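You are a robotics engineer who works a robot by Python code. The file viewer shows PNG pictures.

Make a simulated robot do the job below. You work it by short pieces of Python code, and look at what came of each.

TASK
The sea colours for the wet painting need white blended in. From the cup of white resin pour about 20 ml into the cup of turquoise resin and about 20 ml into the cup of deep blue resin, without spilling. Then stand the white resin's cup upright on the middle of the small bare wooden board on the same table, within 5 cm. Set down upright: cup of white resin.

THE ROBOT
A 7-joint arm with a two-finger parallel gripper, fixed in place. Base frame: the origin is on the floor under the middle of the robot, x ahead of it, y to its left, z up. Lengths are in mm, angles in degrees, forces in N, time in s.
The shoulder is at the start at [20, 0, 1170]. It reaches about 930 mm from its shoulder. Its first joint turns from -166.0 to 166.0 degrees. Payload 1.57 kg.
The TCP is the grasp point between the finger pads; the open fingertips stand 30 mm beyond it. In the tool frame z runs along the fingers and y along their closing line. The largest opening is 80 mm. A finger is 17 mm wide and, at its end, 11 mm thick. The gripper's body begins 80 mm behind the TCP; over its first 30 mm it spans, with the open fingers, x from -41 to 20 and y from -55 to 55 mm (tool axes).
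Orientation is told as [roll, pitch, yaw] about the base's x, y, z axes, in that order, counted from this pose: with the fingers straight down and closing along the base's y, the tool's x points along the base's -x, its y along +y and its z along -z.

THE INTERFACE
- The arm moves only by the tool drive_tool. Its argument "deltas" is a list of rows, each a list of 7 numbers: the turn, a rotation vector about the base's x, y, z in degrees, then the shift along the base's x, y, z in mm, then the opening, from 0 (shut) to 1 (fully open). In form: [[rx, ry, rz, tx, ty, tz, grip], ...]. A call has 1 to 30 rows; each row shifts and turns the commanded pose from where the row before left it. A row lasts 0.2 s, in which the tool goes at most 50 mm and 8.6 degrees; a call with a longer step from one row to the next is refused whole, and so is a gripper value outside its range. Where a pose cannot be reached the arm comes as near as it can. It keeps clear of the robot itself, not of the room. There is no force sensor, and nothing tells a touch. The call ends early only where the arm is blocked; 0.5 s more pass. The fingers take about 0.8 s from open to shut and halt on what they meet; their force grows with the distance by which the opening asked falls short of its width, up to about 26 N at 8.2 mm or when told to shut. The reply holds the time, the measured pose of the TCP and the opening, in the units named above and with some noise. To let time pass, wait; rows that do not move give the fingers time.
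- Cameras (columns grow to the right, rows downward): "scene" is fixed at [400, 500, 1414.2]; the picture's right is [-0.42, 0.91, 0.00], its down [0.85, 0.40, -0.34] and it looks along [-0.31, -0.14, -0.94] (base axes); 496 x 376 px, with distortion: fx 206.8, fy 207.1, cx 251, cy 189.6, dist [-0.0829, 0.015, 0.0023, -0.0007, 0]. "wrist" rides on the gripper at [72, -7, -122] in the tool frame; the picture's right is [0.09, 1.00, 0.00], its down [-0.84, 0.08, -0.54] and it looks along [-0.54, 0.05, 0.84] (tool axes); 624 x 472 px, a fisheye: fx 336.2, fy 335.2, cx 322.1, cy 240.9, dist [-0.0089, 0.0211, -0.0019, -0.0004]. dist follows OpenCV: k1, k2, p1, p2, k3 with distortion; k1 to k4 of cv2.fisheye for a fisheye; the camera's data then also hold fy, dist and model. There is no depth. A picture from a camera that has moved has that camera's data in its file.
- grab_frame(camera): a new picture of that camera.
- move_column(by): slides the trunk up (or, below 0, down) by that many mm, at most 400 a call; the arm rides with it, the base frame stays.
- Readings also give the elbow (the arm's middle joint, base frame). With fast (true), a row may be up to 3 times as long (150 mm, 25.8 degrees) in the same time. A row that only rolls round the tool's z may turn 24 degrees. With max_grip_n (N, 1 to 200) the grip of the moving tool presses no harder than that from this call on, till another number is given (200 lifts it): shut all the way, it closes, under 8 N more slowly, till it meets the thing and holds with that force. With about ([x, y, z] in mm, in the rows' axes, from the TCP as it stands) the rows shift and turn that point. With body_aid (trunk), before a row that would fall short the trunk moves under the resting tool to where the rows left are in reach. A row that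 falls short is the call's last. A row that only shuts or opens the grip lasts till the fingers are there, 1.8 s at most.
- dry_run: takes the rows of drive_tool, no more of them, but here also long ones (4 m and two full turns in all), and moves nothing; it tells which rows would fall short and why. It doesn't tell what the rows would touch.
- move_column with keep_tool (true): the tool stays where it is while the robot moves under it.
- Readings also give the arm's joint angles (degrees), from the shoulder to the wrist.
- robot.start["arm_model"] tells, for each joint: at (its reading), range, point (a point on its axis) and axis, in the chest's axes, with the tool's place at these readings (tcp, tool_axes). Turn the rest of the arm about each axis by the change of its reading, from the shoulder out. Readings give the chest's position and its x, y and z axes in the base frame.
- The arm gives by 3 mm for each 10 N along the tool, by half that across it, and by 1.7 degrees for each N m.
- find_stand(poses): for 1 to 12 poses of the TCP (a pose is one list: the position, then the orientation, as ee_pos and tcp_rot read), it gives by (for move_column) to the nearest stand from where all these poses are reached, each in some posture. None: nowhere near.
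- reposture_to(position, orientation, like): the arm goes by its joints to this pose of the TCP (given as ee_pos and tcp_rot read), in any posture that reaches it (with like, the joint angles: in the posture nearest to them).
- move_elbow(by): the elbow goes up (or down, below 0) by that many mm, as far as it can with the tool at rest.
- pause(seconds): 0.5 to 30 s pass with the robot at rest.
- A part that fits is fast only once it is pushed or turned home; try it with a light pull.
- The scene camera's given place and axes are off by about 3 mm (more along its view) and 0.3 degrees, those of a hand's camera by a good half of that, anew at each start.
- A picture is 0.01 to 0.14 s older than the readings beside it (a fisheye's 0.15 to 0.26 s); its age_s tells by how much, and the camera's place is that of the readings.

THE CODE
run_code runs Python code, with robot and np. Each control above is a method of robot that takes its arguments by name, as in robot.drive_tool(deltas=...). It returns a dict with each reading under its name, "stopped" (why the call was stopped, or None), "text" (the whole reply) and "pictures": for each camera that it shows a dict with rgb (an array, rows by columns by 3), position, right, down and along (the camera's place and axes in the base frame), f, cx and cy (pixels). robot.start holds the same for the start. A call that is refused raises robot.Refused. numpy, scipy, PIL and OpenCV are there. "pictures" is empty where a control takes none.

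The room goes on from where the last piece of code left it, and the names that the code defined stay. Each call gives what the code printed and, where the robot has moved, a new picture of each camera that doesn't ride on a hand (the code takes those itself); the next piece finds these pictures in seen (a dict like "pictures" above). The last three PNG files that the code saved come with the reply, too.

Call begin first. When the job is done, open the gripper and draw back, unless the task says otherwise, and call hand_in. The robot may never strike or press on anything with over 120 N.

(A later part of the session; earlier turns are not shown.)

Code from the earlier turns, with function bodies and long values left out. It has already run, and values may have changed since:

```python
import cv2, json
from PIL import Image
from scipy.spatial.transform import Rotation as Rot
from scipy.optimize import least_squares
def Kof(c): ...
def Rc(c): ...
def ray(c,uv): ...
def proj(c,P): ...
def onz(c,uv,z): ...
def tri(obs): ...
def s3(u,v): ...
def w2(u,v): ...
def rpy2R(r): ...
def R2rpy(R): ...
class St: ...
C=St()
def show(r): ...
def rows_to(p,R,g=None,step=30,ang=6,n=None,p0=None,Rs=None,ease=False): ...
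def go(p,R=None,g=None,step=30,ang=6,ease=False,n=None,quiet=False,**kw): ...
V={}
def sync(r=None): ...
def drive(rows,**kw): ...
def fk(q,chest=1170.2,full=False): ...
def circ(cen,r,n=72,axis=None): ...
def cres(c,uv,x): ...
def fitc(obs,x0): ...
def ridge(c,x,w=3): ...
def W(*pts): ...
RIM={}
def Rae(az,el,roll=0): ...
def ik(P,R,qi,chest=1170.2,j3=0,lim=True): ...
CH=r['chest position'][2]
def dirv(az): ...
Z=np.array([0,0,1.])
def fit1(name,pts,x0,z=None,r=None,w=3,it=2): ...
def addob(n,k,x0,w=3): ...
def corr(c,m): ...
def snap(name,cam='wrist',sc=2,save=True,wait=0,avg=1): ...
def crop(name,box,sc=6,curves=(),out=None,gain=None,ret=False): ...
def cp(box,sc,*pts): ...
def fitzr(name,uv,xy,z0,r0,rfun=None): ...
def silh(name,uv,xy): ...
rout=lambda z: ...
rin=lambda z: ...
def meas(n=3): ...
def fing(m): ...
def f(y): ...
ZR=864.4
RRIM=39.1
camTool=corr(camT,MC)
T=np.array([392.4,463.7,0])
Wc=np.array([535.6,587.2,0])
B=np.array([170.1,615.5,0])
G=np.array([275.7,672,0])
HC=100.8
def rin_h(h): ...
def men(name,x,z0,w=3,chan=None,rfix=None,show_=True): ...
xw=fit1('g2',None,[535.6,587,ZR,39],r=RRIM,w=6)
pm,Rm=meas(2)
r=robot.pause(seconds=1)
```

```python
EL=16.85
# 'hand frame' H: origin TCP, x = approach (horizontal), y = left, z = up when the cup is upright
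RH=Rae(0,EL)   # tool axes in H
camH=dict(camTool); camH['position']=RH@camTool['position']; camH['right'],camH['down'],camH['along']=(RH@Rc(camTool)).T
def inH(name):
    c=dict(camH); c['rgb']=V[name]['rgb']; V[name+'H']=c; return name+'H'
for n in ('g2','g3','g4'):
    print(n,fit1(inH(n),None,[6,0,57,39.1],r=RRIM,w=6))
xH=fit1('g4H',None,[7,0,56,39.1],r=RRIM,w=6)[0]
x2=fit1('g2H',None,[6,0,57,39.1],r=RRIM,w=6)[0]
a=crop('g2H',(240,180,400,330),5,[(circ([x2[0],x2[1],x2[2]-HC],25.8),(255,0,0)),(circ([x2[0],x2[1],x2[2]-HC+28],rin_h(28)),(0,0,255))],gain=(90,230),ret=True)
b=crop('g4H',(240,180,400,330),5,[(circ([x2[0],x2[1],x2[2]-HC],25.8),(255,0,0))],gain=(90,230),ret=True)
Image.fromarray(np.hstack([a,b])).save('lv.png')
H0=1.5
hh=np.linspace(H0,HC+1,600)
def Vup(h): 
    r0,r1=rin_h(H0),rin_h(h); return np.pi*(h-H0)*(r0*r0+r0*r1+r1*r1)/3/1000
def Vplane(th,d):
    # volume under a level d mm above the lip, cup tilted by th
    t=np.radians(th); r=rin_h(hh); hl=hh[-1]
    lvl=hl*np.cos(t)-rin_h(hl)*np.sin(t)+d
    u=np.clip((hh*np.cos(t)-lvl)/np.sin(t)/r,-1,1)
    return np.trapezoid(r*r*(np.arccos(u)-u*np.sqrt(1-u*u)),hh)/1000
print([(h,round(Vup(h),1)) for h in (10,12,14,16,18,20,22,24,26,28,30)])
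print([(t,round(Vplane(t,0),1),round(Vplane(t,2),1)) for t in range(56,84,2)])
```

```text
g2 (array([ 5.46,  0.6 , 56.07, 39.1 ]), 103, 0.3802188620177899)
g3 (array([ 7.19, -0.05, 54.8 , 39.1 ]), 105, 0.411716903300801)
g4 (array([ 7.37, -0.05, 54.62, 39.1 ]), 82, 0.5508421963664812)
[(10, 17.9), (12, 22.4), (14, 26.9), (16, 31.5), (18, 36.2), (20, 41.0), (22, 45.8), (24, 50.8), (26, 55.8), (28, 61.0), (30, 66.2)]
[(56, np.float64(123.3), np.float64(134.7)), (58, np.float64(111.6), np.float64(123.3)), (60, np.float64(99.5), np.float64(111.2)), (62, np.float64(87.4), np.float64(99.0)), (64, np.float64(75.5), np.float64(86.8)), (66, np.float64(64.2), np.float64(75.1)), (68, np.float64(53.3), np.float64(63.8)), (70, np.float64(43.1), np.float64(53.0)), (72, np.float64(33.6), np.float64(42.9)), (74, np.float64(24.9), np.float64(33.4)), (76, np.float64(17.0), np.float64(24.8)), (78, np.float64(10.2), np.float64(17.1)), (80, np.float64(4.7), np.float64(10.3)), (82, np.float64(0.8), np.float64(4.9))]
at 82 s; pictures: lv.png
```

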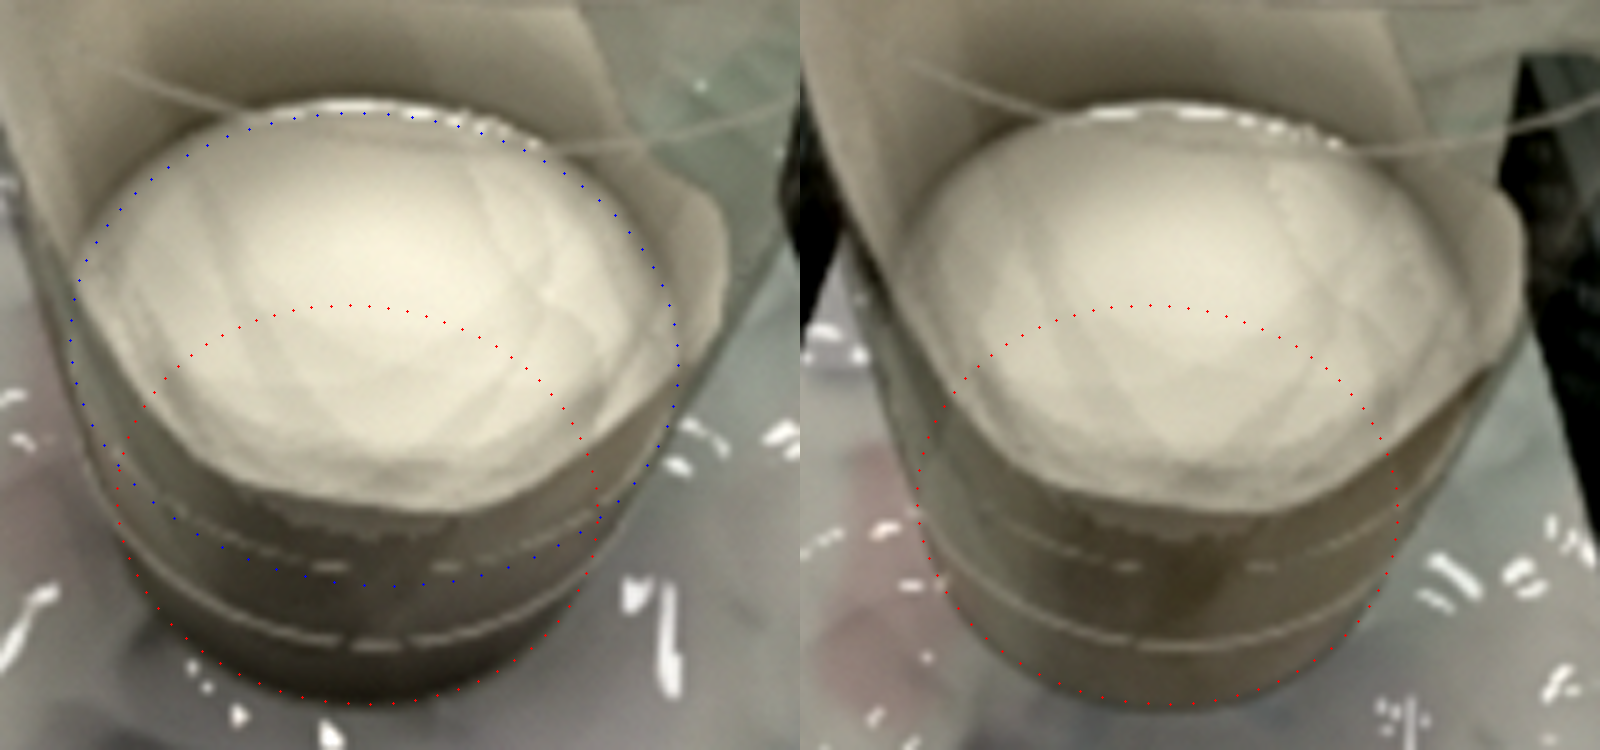

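```python
RC=np.array([7.3,0,54.8]); LIP=RC+[0,-38.5,0.5]
def hand_pts():
    P=[circ(RC-[0,0,HC-h],25.9+0.125*h+(1.5 if h>99 else 0),48) for h in np.linspace(0,HC,26)]
    g=lambda xs,ys,zs:np.array(np.meshgrid(xs,ys,zs)).reshape(3,-1).T
    F=np.vstack([g([-9,0,9],[s*31,s*40,s*49],np.linspace(-80,31,30)) for s in(1,-1)])
    Bd=np.vstack([g(np.linspace(-41,25,8),np.linspace(-58,58,12),[-80,-95,-110,-140,-180,-230]),g([50,72,95],[-30,-7,15],[-105,-122,-150])])
    return np.vstack(P),F@RH.T,Bd@RH.T
HP=hand_pts()
def RHw(az,th): return Rot.from_euler('z',az,degrees=True).as_matrix()@Rot.from_euler('x',th,degrees=True).as_matrix()
def pose_lip(L,az,th):
    M=RHw(az,th); return np.array(L)-M@LIP, M@RH
def cupdist(P,c):
    r=np.hypot(*(P[:,:2]-c[:2]).T); z=P[:,2]; zz=np.clip(z,763,ZR+1); rr=np.minimum(26+0.125*(zz-763)+1.5,r)
    return np.min(np.hypot(r-rr,z-zz))
def clear(p,R,cups):
    M=R@RH.T; return [[round(float(cupdist(p+A@M.T,c)),1) for A in HP] for c in cups]
def lipT(c,az,back,up): return c-back*dirv(az-90)+(ZR+up)*Z
for nm,c,az in (('T',T,90),('B',B,115)):
  for th,back,up in [(0,10,125),(30,10,100),(50,10,65),(60,10,32),(65,10,26),(70,10,22),(75,10,20),(80,10,20)]:
    p_,R_=pose_lip(lipT(c,az,back,up),az,th); q,e=ik(p_,R_,[-40,50,10,100,110,50,30+th],CH,j3=10)
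    print(nm,th,p_,clear(p_,R_,[c,G]),q.round(0),round(e,1))
```

```text
T 0 [343.9 456.4 934.1] [[22.7, 51.1, 76.5], [154.7, 157.7, 267.9]] [-28.  40.  10. 120. 118.  57.  15.] 0.0
T 30 [321.41 456.4  935.76] [[35.5, 30.7, 65.7], [146.7, 163.6, 271.7]] [-27.  42.  10. 119. 109.  62.  48.] 0.0
T 50 [315.29 456.4  923.35] [[37.3, 19.2, 54.2], [144.8, 155.5, 266.4]] [-27.  47.  10. 116. 105.  67.  67.] 0.0
T 60 [315.26 456.4  902.09] [[16.8, 4.6, 38.0], [142.2, 151.3, 261.7]] [-26.  52.  10. 113. 103.  70.  74.] 0.0
T 65 [316.01 456.4  901.92] [[14.4, 7.5, 37.1], [142.4, 150.8, 261.5]] [-26.  53.  10. 112. 102.  71.  79.] 0.0
T 70 [317.27 456.4  903.66] [[13.7, 9.8, 37.1], [143.1, 150.5, 261.4]] [-26.  53.  10. 112. 102.  73.  84.] 0.0
T 75 [319.02 456.4  907.28] [[14.6, 11.6, 37.6], [144.3, 150.4, 261.5]] [-25.  54.  10. 111. 101.  74.  89.] 0.0
T 80 [321.25 456.4  912.71] [[17.4, 13.0, 37.9], [146.1, 150.5, 261.5]] [-25.  54.  10. 110. 101.  76.  95.] 0.0
B 0 [129.23 588.39 934.1 ] [[22.7, 51.1, 76.5], [104.5, 94.5, 121.9]] [-55.  43.  10. 113. 117.  54.  19.] 0.0
B 30 [108.84 578.88 935.76] [[35.5, 30.7, 65.7], [131.0, 116.6, 131.4]] [-54.  45.  10. 111. 108.  59.  53.] 0.0
B 50 [103.3  576.3  923.35] [[37.3, 19.2, 54.2], [108.7, 120.5, 117.0]] [-53.  49.  10. 108. 104.  65.  72.] 0.0
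B 60 [103.27 576.28 902.09] [[16.8, 4.6, 38.0], [93.9, 122.0, 111.9]] [-53.  54.  10. 106. 103.  68.  80.] 0.0
B 65 [103.95 576.6  901.92] [[14.4, 7.5, 37.1], [92.3, 124.2, 107.3]] [-53.  55.  10. 105. 102.  70.  84.] 0.0
B 70 [105.09 577.13 903.66] [[13.7, 9.8, 37.1], [91.5, 126.3, 99.5]] [-52.  56.  10. 104. 102.  71.  89.] 0.0
B 75 [106.68 577.87 907.28] [[14.6, 11.6, 37.6], [91.2, 128.0, 93.3]] [-52.  56.  10. 103. 101.  73.  94.] 0.0
B 80 [108.71 578.82 912.71] [[17.4, 13.0, 37.9], [91.3, 129.4, 88.5]] [-52.  56.  10. 102. 101.  74. 100.] 0.0
at 82 s; pictures: none, as the robot has not moved
```

```python
go(np.r_[C.p[:2],950],step=20,ease=True)
p_,R_=pose_lip(lipT(T,90,6,140),90,0)
go(p_,R_,step=20,ease=True)
snap('t0',wait=1.5,avg=4)
print(fit1(inH('t0'),None,[7,0,55,39.1],r=RRIM,w=5))
snap('s2','scene',sc=3,save=False)
crop('s2',(170,190,330,310),6,[(circ([T[0],T[1],ZR],RRIM),(255,0,0)),(circ([B[0],B[1],ZR],RRIM),(255,0,0))])
```

```text
{'clock': 84.3, 'ee_pos': [535.9, 580.7, 950.3], 'tcp_rot': [0.5, 73.2, -91.8], 'finger_gap': 62.6, 'joint angles': [-30.1, 62.1, 11.0, 65.2, 91.6, 44.3, 54.8], 'elbow': [303.7, 176.3, 1187.3], 'stopped': None}
{'clock': 88.2, 'ee_pos': [348.1, 455.5, 948.7], 'tcp_rot': [0.5, 73.2, -89.8], 'finger_gap': 62.6, 'joint angles': [-22.3, 38.7, 16.6, 120.5, 116.8, 53.0, 14.9], 'elbow': [247.9, 102.8, 1310.3], 'stopped': None}
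(array([ 7.19, -0.15, 54.88, 39.1 ]), 113, 0.5935912272793638)
at 90 s; pictures: scene, t0.png, s2_c.png
```

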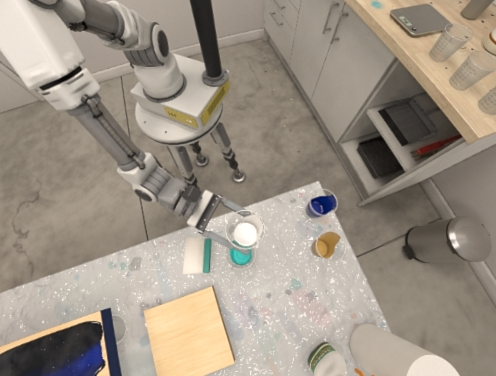

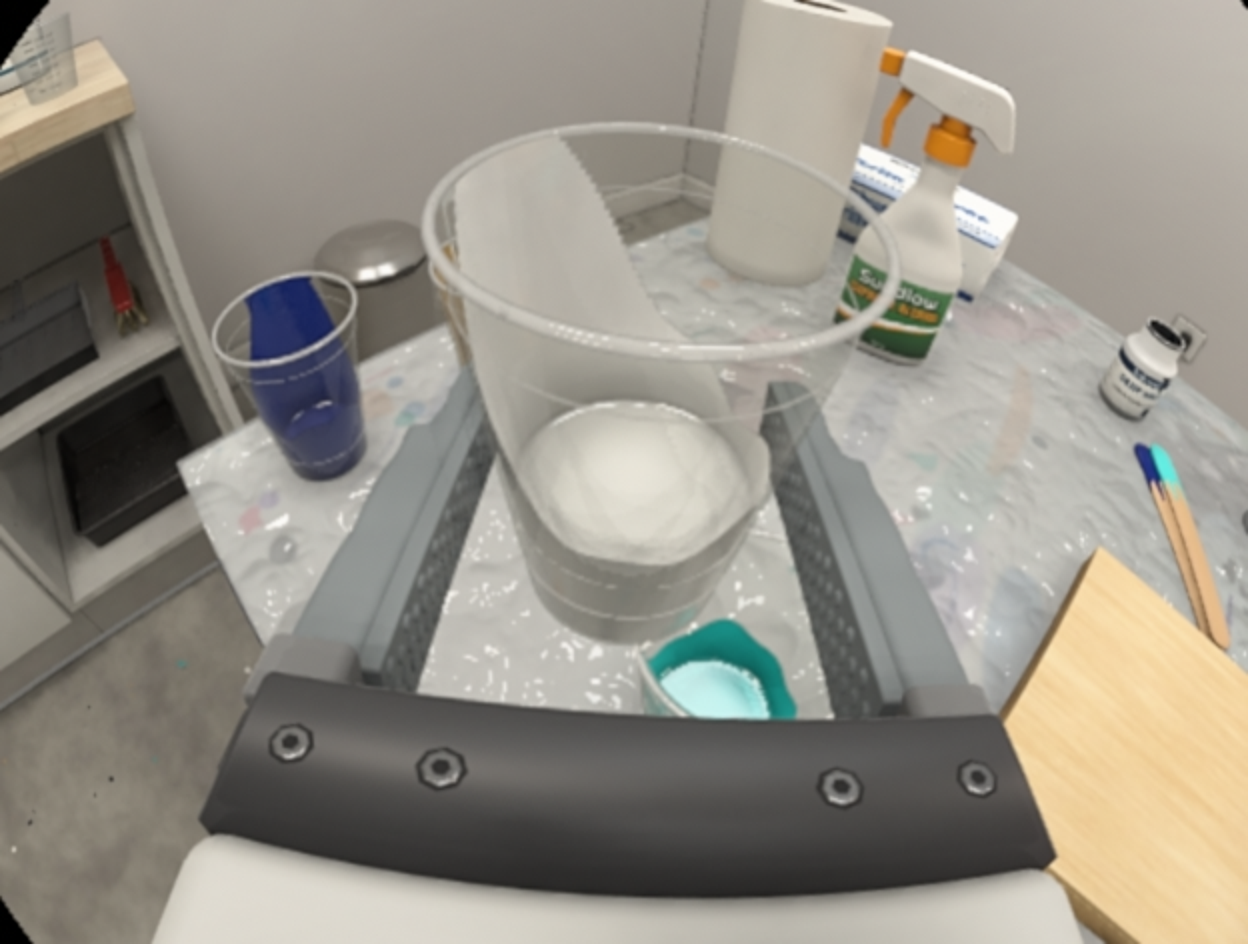

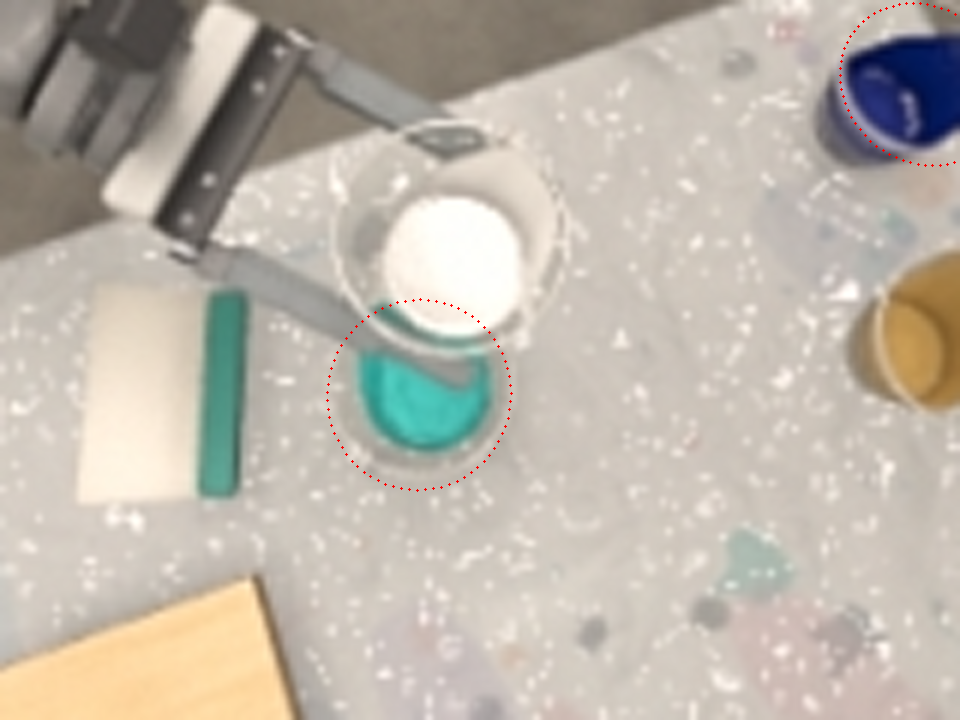

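```python
UPT=([0,30,45,50,55,60,65,70,90],[140,112,80,68,54,40,30,27,25])
PS=St(); PS.c=T; PS.az=90; PS.th=0.; PS.back=6
def ppose(th): return pose_lip(lipT(PS.c,PS.az,PS.back,np.interp(th,*UPT)),PS.az,th)
def tilt_rows(ths):
    rows=[];pp,RR=C.p.copy(),C.R.copy()
    for th in ths:
        P,R=ppose(th); rows+=rows_to(P,R,p0=pp,Rs=RR,n=1); pp,RR=P,R
    return rows
def tilt(th,rate=3.0,ease=True):
    n=int(max(1,np.ceil(abs(th-PS.th)/rate*(1.5 if ease else 1)))); s_=np.linspace(0,1,n+1)[1:]
    if ease: s_=3*s_**2-2*s_**3
    r=drive(tilt_rows(PS.th+(th-PS.th)*s_)); PS.th=th; return r
def actual(r):
    R=rpy2R(r['tcp_rot']); M=R@RH.T; return round(float(np.degrees(np.arccos(M[2,2]))),2), np.array(r['ee_pos'])+M@LIP
r=tilt(45); show(r); print(actual(r))
snap('t45',wait=2,avg=4)
xt=fit1('t45',None,[T[0],T[1],ZR,RRIM],r=RRIM,w=5); print(xt)
print(fit1(inH('t45'),None,[7,0,55,39.1],r=RRIM,w=5))
```

```text
{'clock': 94.8, 'ee_pos': [320.2, 455.8, 930.6], 'tcp_rot': [-73.7, 42.7, -156.9], 'finger_gap': 62.6, 'joint angles': [-17.1, 46.2, 21.3, 116.5, 101.9, 58.2, 61.4], 'elbow': [283.8, 94.5, 1275.4], 'stopped': None}
(44.86, array([386.52, 462.9 , 942.64]))
(array([391.58, 463.87, 864.81,  39.1 ]), 101, 0.18783436553066102)
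(array([ 7.55,  0.24, 54.6 , 39.1 ]), 77, 0.39071793547386374)
at 97 s; pictures: scene, t45.png
```

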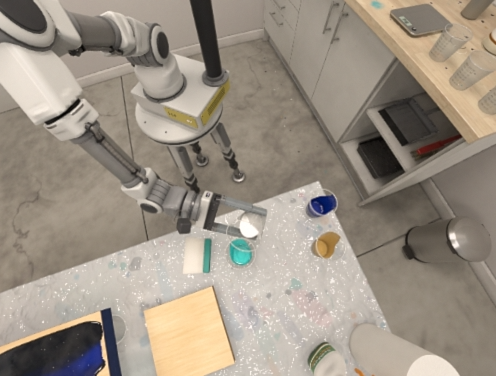

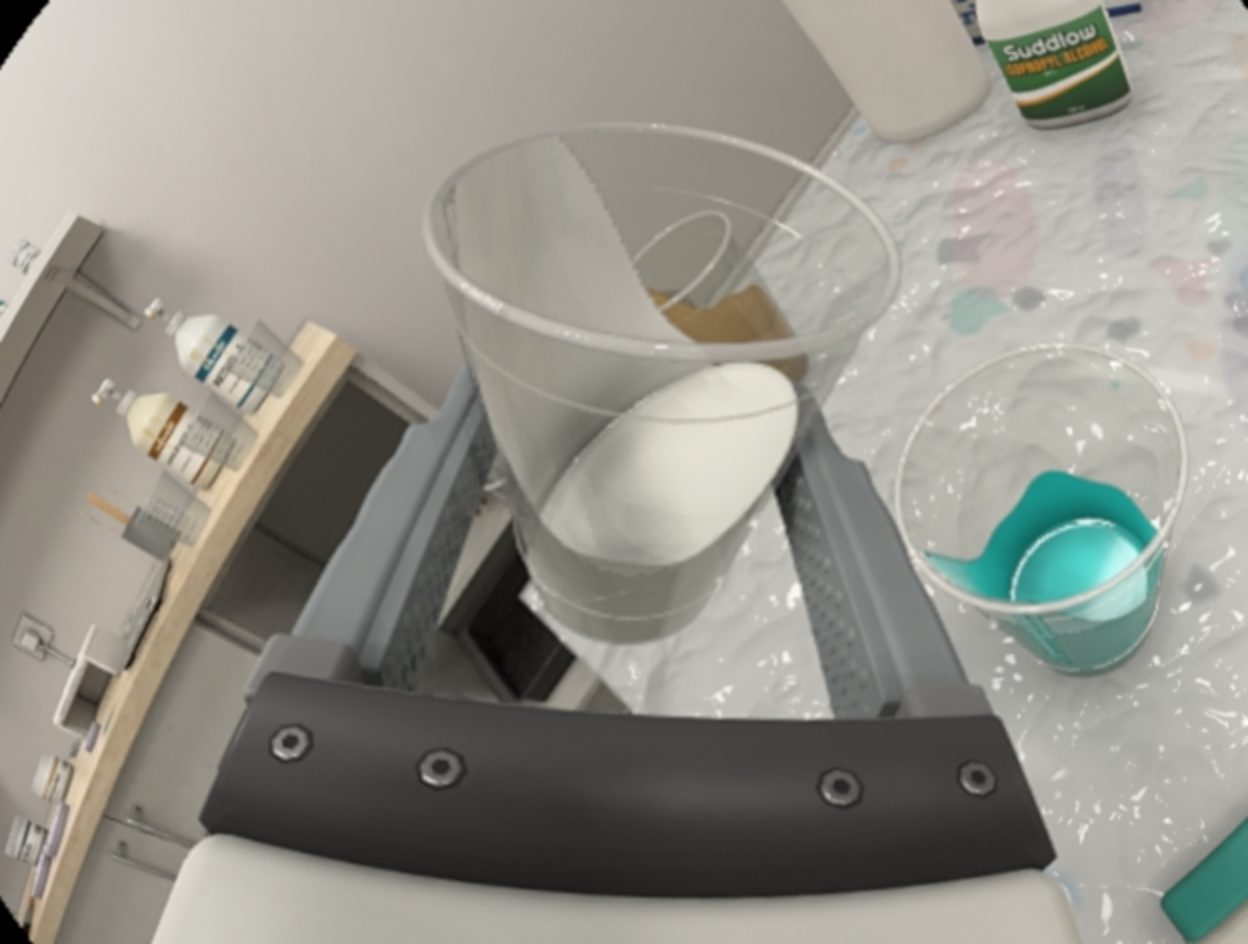

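```python
from scipy.optimize import brentq
def contour(th,d,n=120):
    t=np.radians(th); hl=HC+1; lvl=hl*np.cos(t)-rin_h(hl)*np.sin(t)+d
    a=np.linspace(0,2*np.pi,n,endpoint=False); c_=np.cos(a)   # c_=1 towards the lip
    h=(lvl+25.2*c_*np.sin(t))/(np.cos(t)-0.125*c_*np.sin(t))
    ok=(h>=H0)&(h<=hl); r=rin_h(h)
    return (np.c_[r*np.sin(a),-r*c_,h-HC]+RC)[ok]
def dofV(th,v): return brentq(lambda d:Vplane(th,d)-v,-120,30)
def ov(name,th,vs,box=(240,90,470,330),sc=4,gain=(60,240)):
    cols=[(255,0,0),(0,160,0),(0,0,255)]
    return crop(inH(name),box,sc,[(contour(th,dofV(th,v)),c_) for v,c_ in zip(vs,cols)],gain=gain,ret=True)
print('turq level',men('t45',xt[0],781),men('t45',xt[0],781,rfix=2.4))
r=tilt(58,rate=2); print(actual(r))
snap('t58',wait=2,avg=4)
Image.fromarray(np.hstack([ov('t45',44.9,[55,65]),ov('t58',actual(r)[0],[55,65])])).save('lv.png')
```

```text
turq level {'h': np.float64(18.94), 'r': np.float64(25.6), 'gap': np.float64(1.97), 'n': 39, 'e': 0.22} {'h': np.float64(19.68), 'r': np.float64(25.26), 'gap': np.float64(2.4), 'n': 40, 'e': 0.2}
(57.82, array([386.43, 463.09, 910.15]))
at 101 s; pictures: scene, t58.png, lv.png
```

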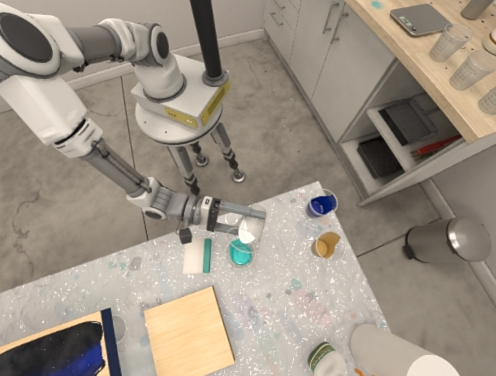

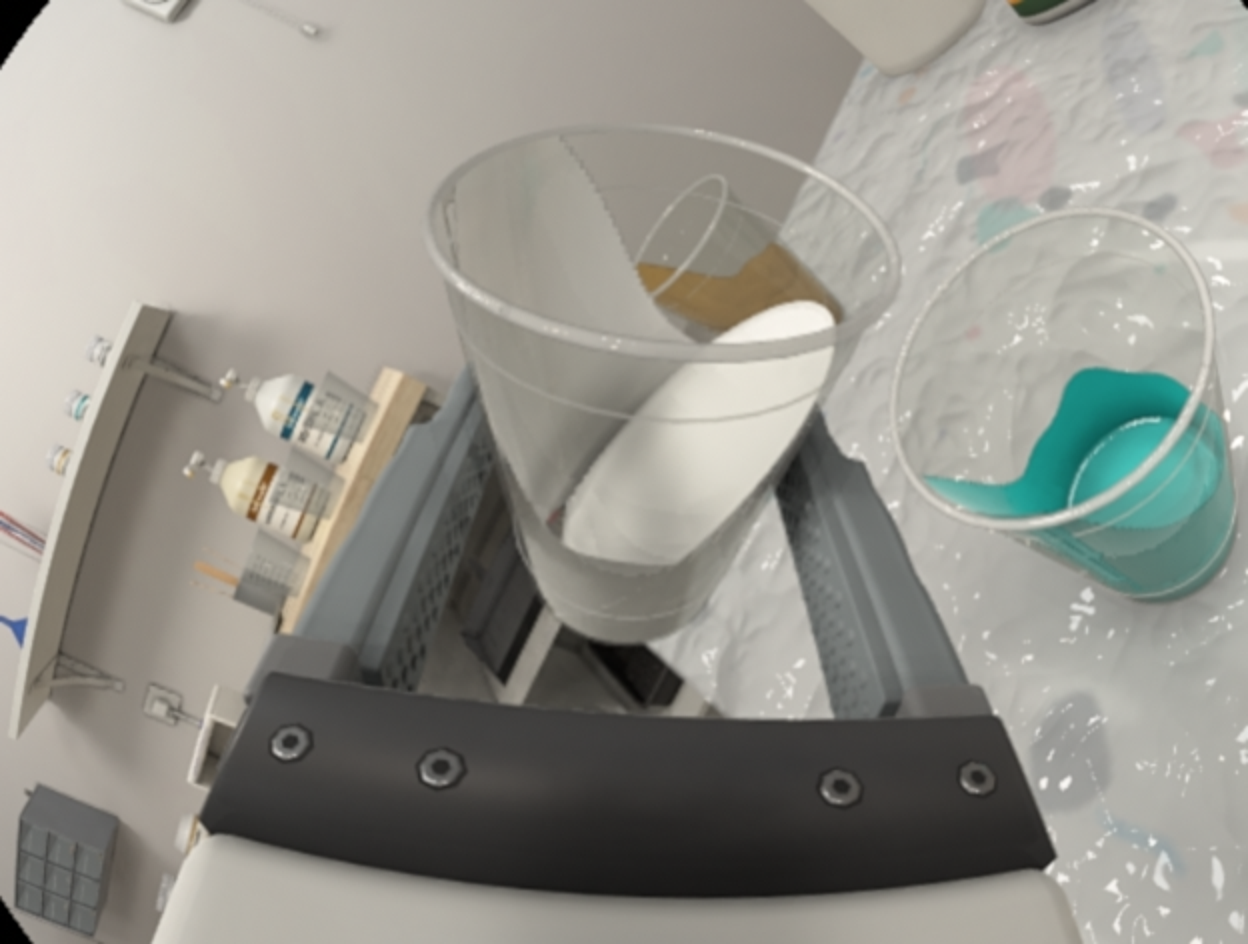

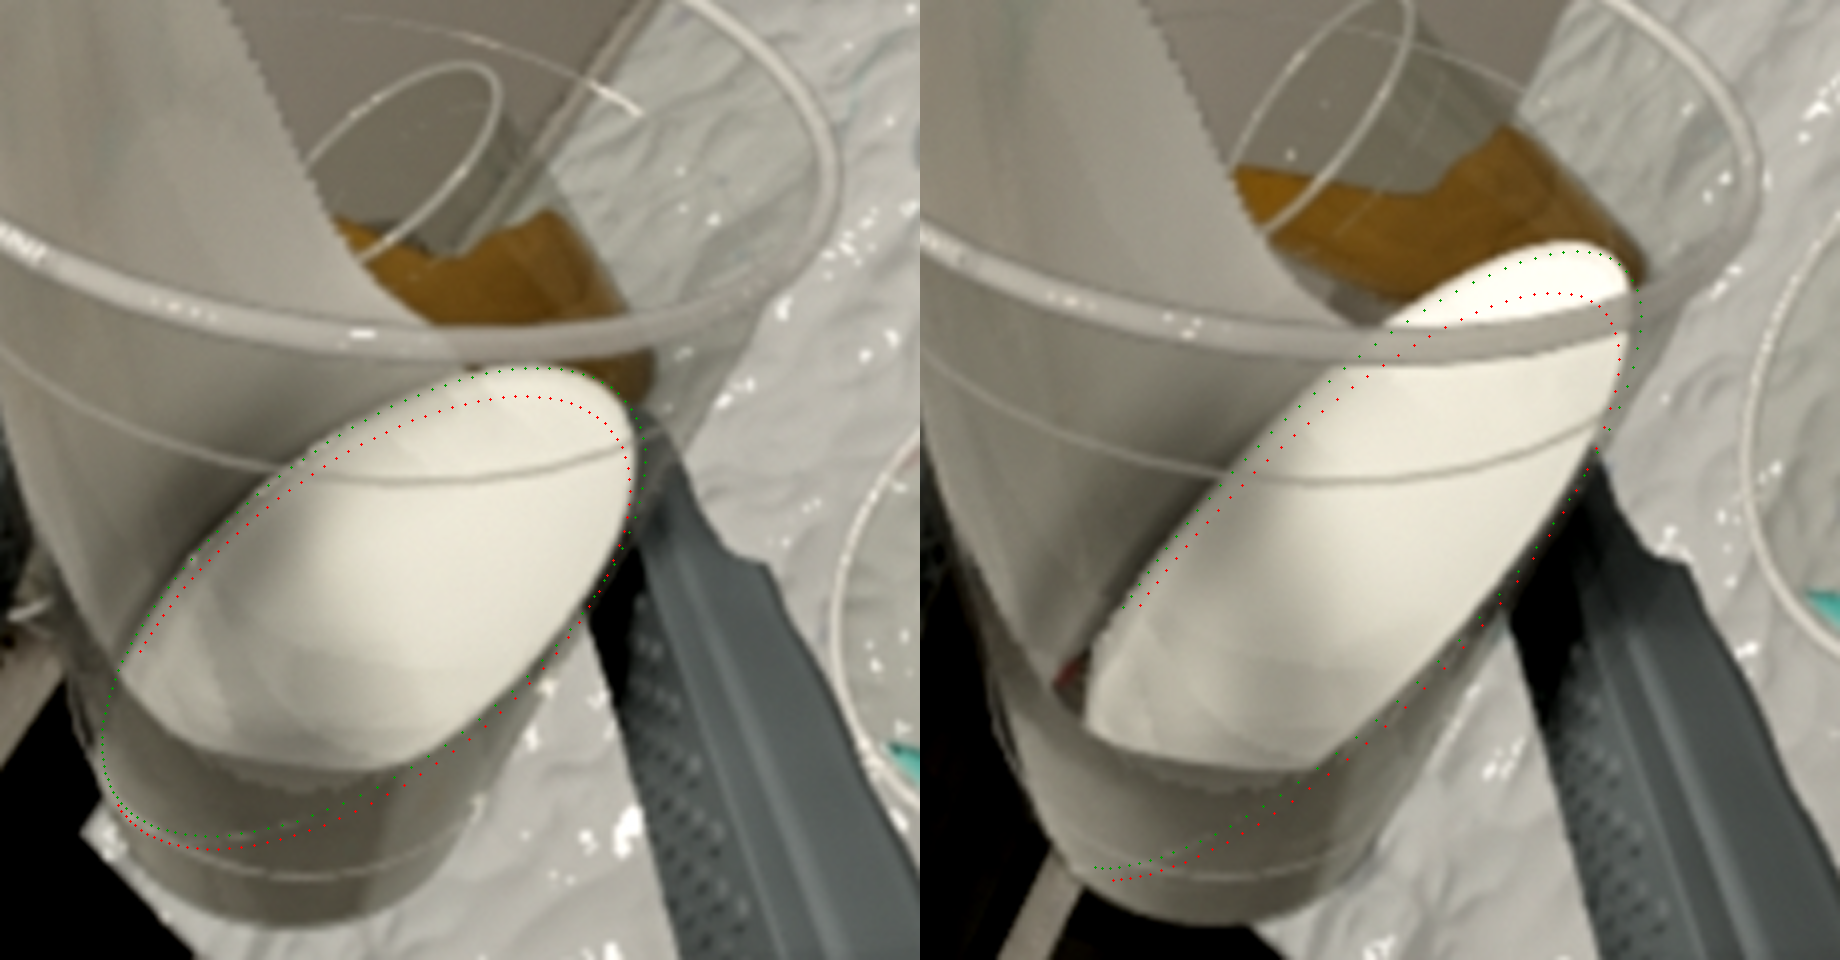

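```python
r=tilt(64,rate=1); print(actual(r))
snap('t64',wait=2,avg=4)
xt=fit1('t64',None,[T[0],T[1],ZR,RRIM],r=RRIM,w=5); print(xt)
snap('s3','scene',save=False,avg=3)
a=ov('t64',actual(r)[0],[55,65]); b=crop('s3',(190,200,290,296),10,ret=True)
Image.fromarray(np.hstack([a,b])).save('lv.png')
```

```text
(63.75, array([385.43, 464.46, 896.27]))
(array([391.16, 464.18, 864.62,  39.1 ]), 98, 0.20101774774738157)
at 106 s; pictures: scene, t64.png, lv.png
```

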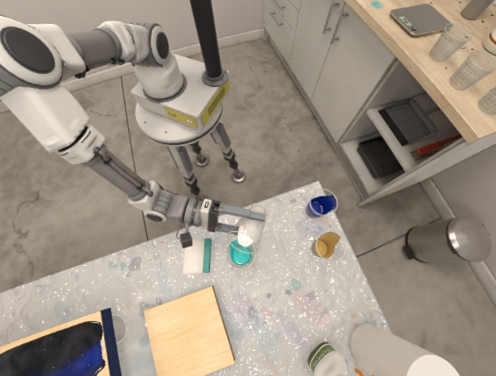

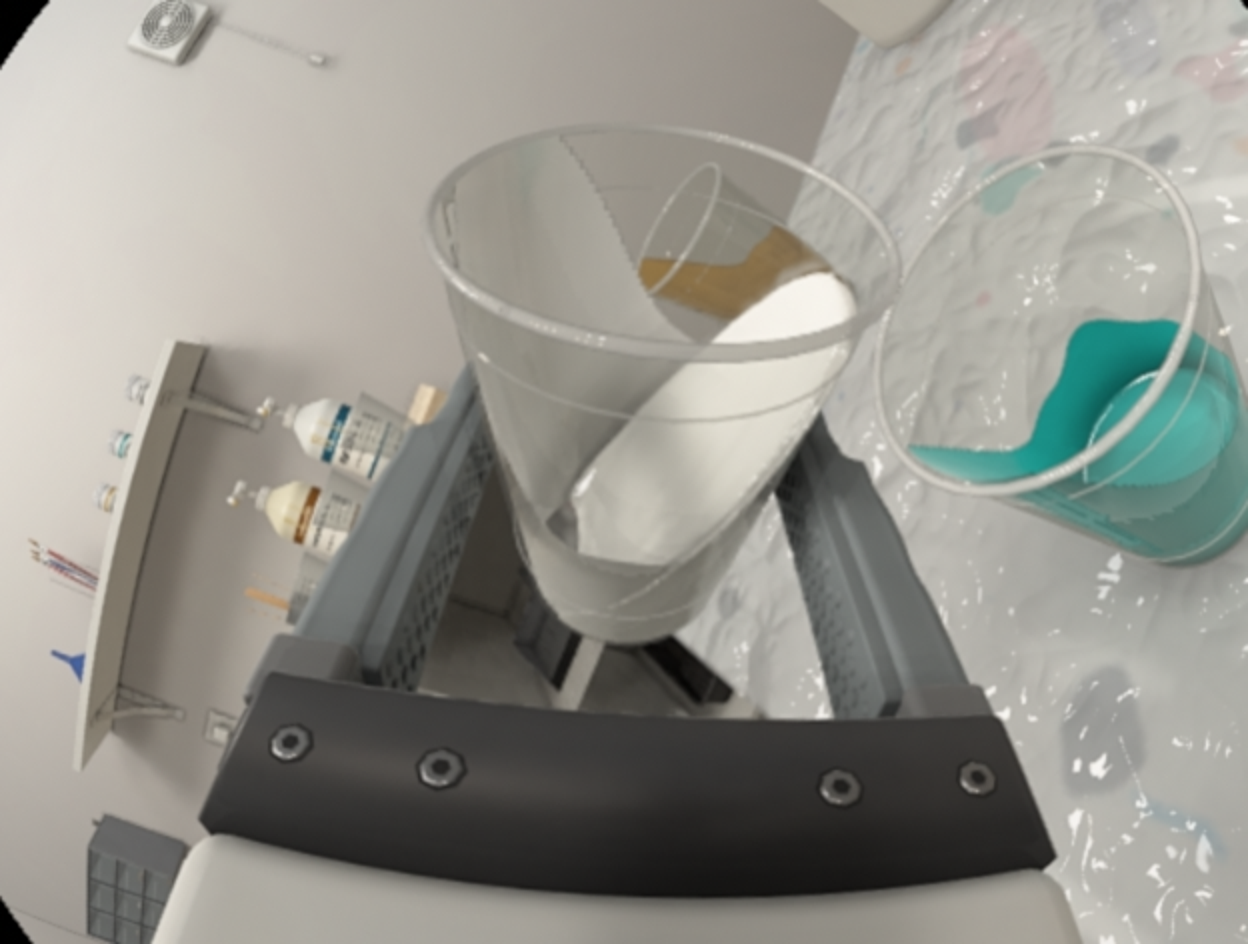

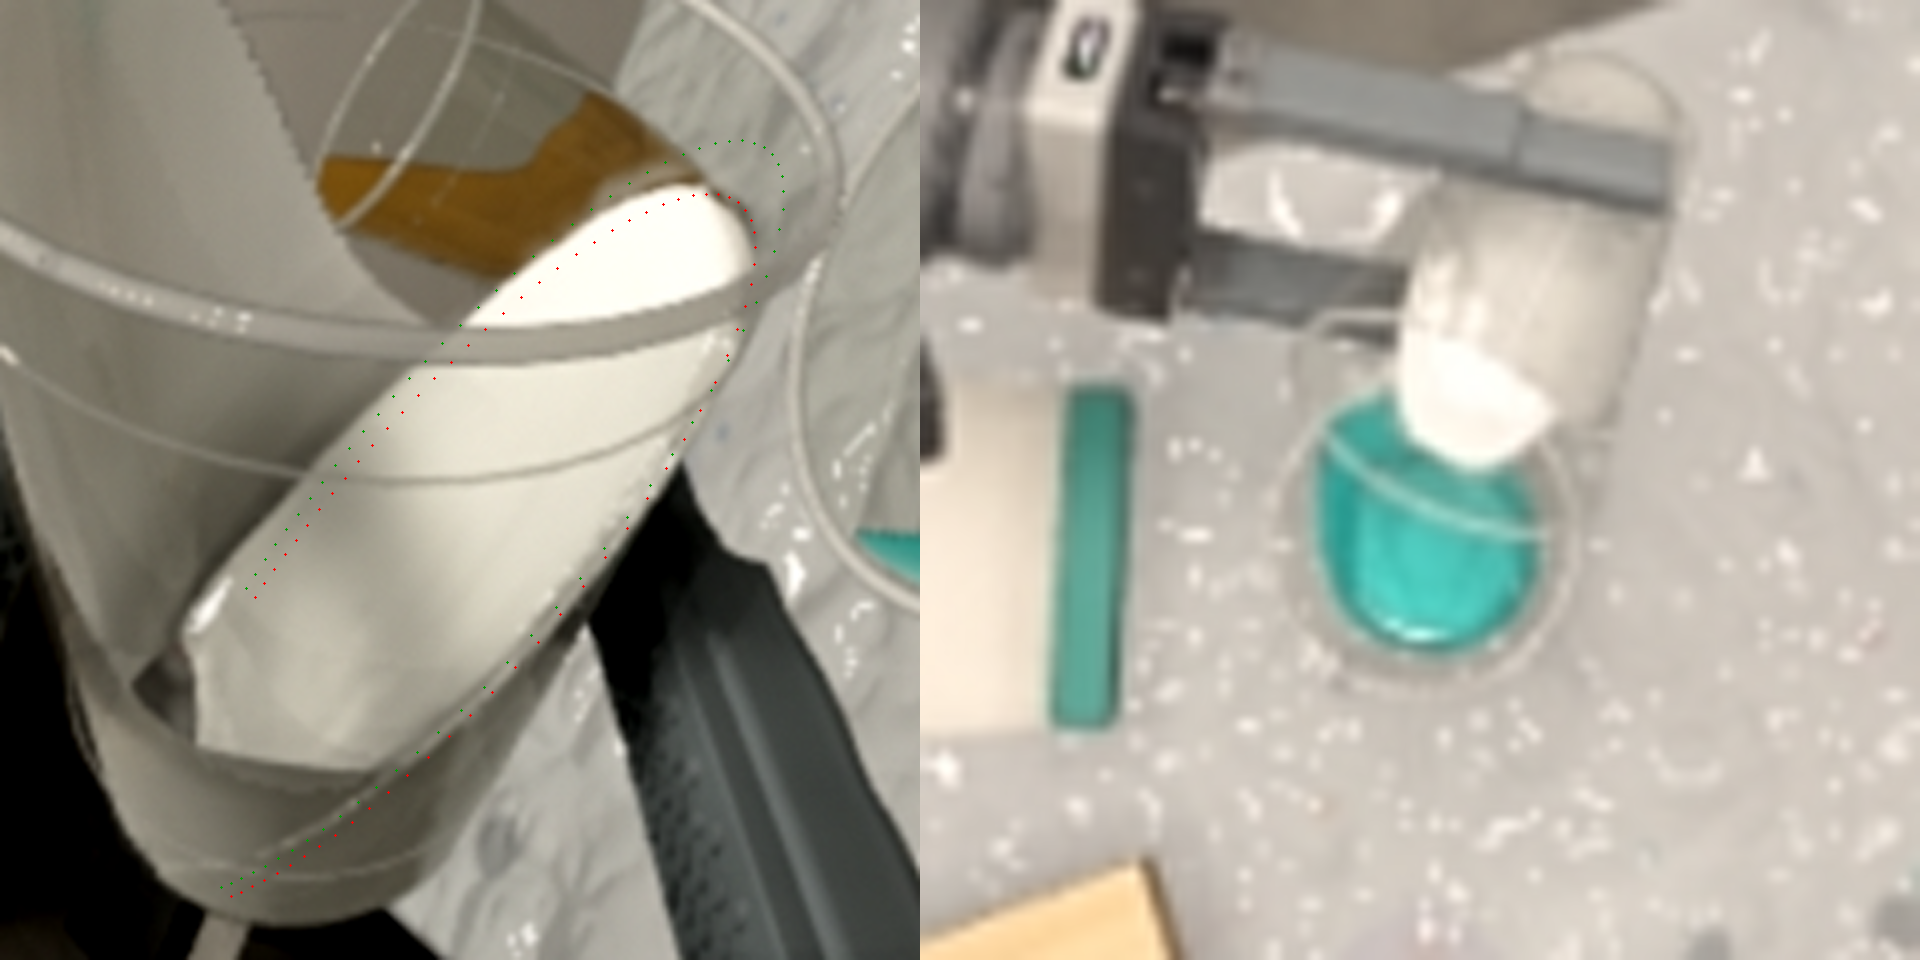

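```python
def watch(tag,n,dt,box=(330,60,624,300),sc=2,cols=3):
    ims=[]
    for i in range(n):
        r=robot.pause(seconds=dt); snap(f'{tag}_{i}',save=False)
        im=crop(f'{tag}_{i}',box,sc,gain=(40,250),ret=True); cv2.putText(im,f"{r['clock']} {actual(r)[0]}",(5,20),0,0.6,(255,0,0),2); ims.append(im)
    while len(ims)%cols: ims.append(ims[0]*0)
    Image.fromarray(np.vstack([np.hstack(ims[i:i+cols]) for i in range(0,len(ims),cols)])).save('watch.png')
r=tilt(68,rate=0.8); print(r['clock'],actual(r))
watch('p1',6,1.5)
```

```text
107.9 (68.01, array([384.99, 464.11, 891.67]))
at 117 s; pictures: scene, watch.png
```

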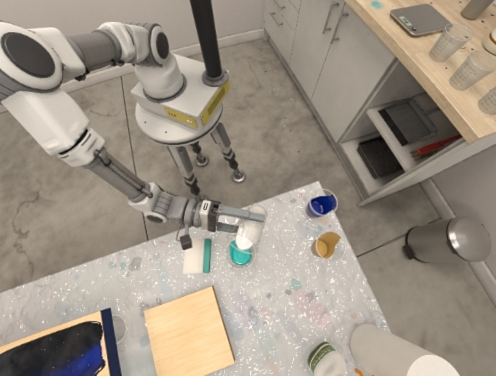

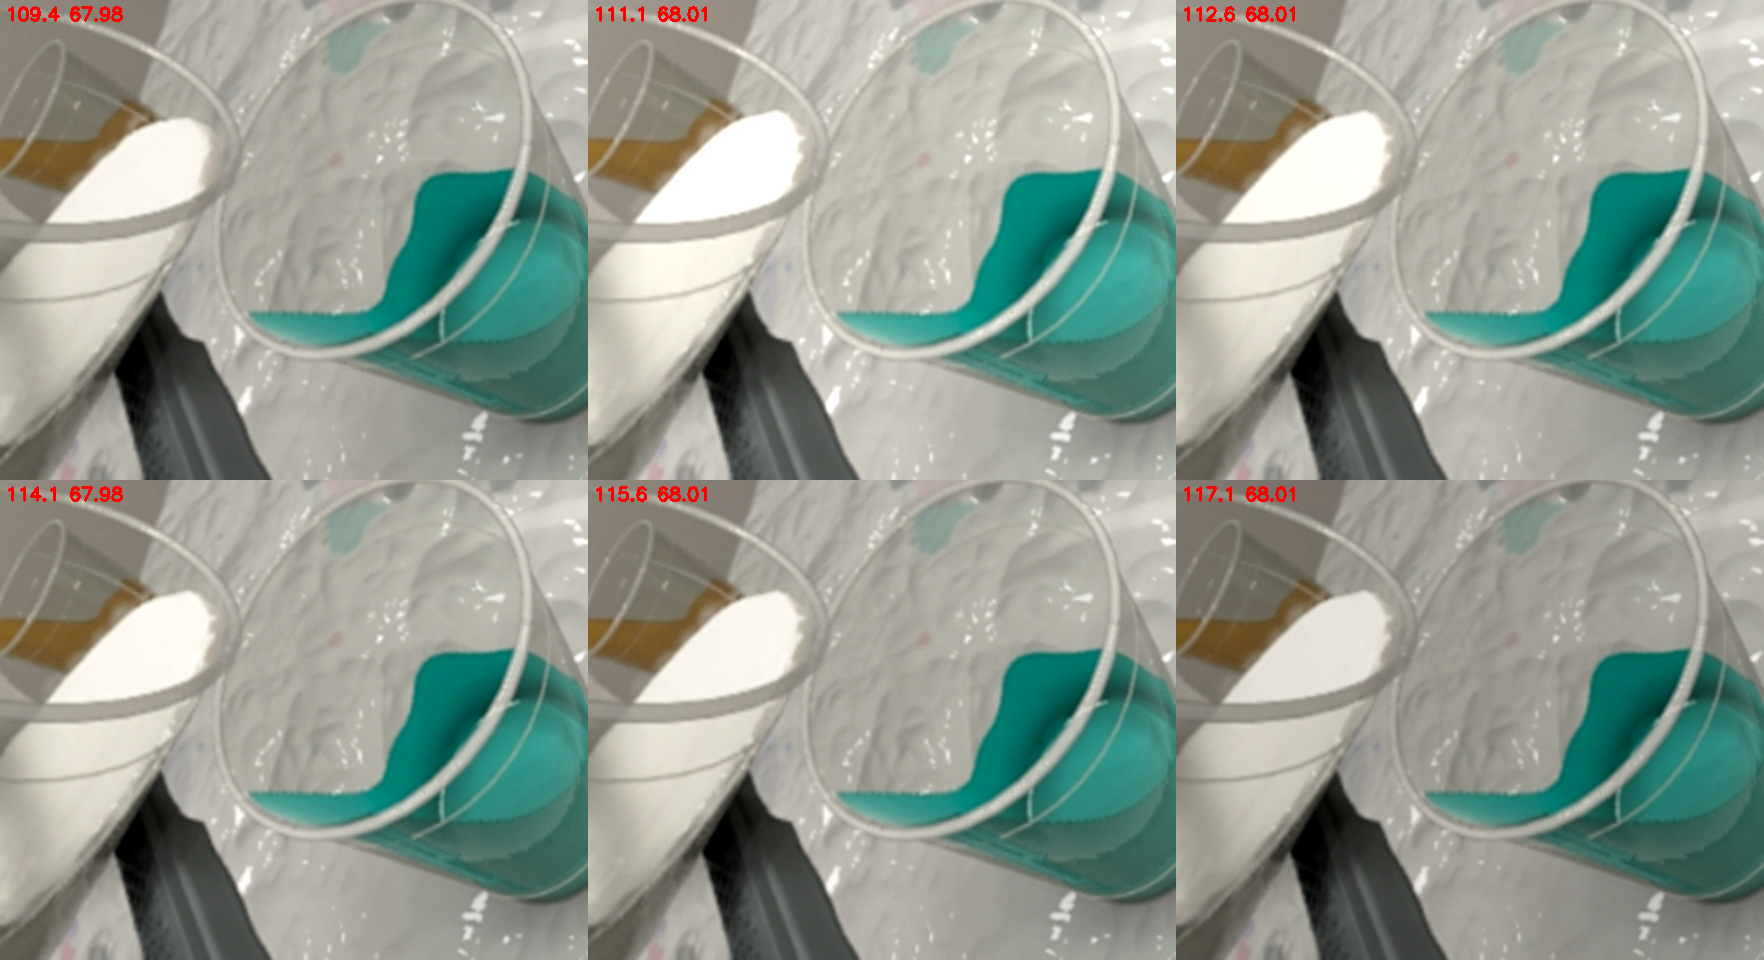

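```python
r=tilt(70,rate=0.6); print(r['clock'],actual(r))
watch('p2',6,1.0)
```

```text
118.2 (69.77, array([385.52, 462.13, 890.89]))
at 124 s; pictures: scene, watch.png
```

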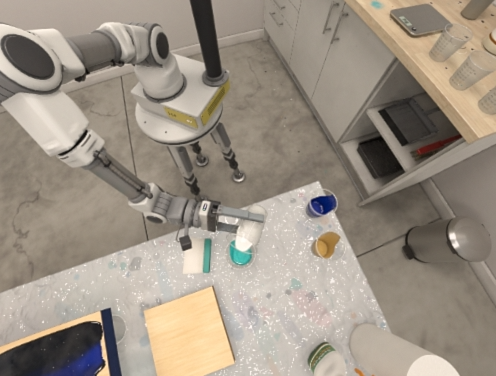

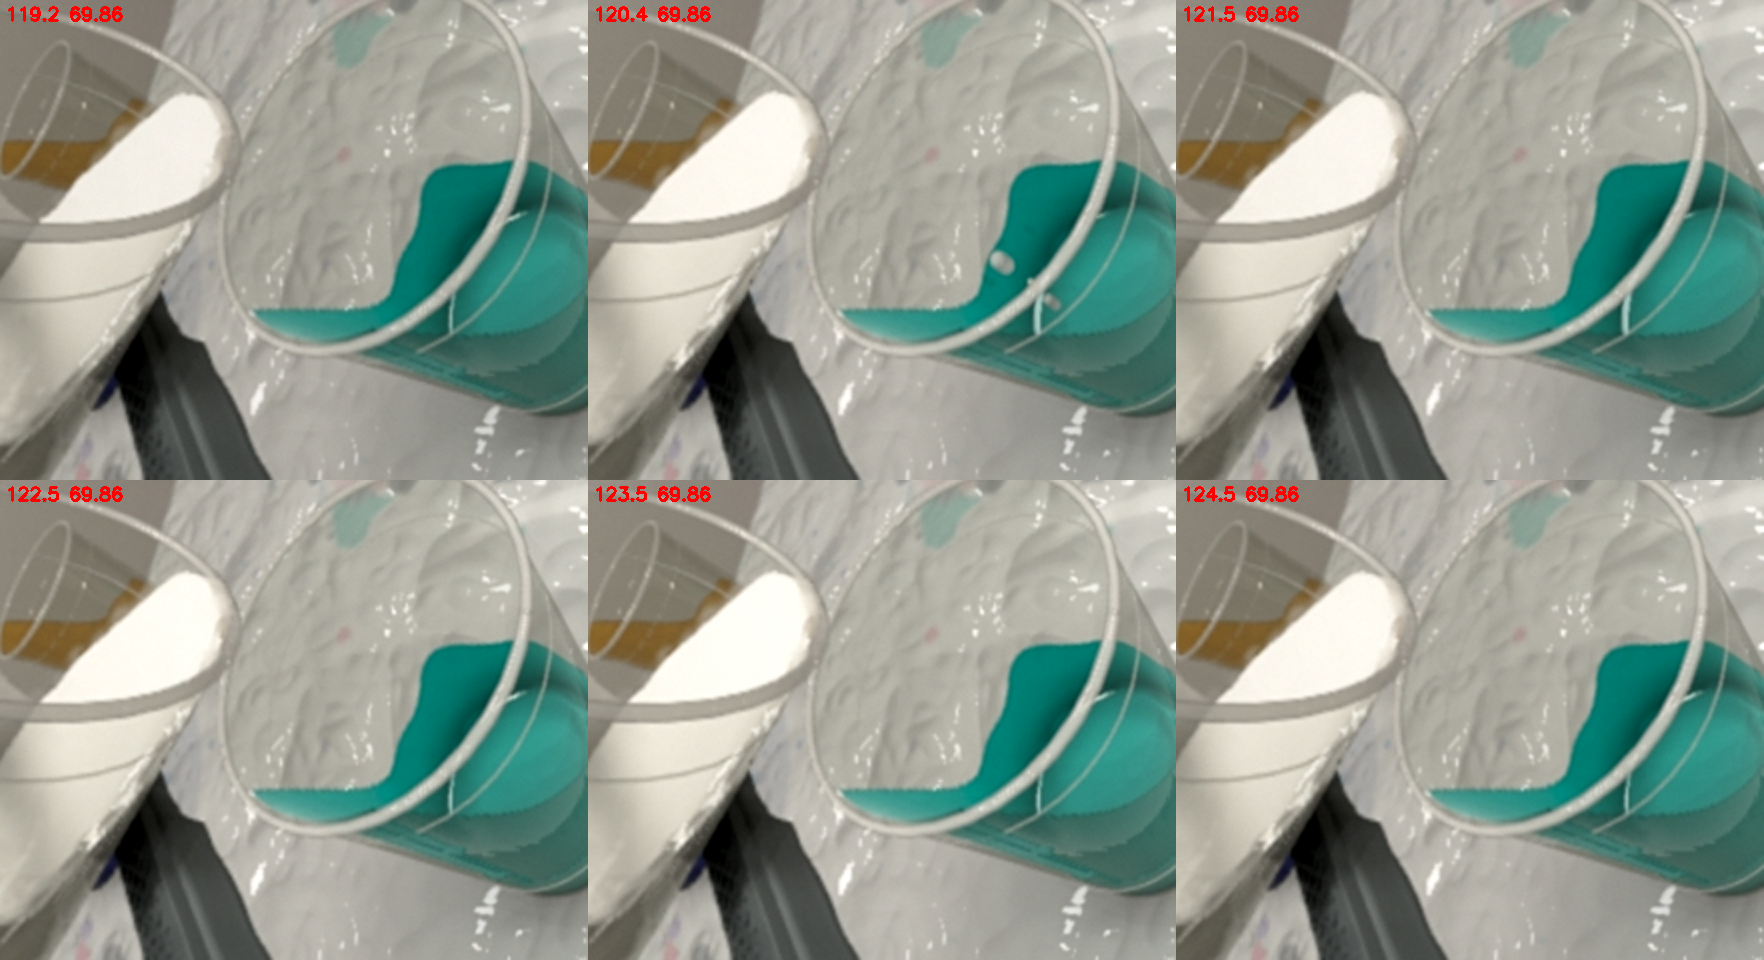

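```python
r=tilt(72,rate=0.6); print(r['clock'],actual(r))
watch('p3',9,0.8)
```

```text
125.7 (71.9, array([386.83, 462.82, 890.59]))
at 133 s; pictures: scene, watch.png
```

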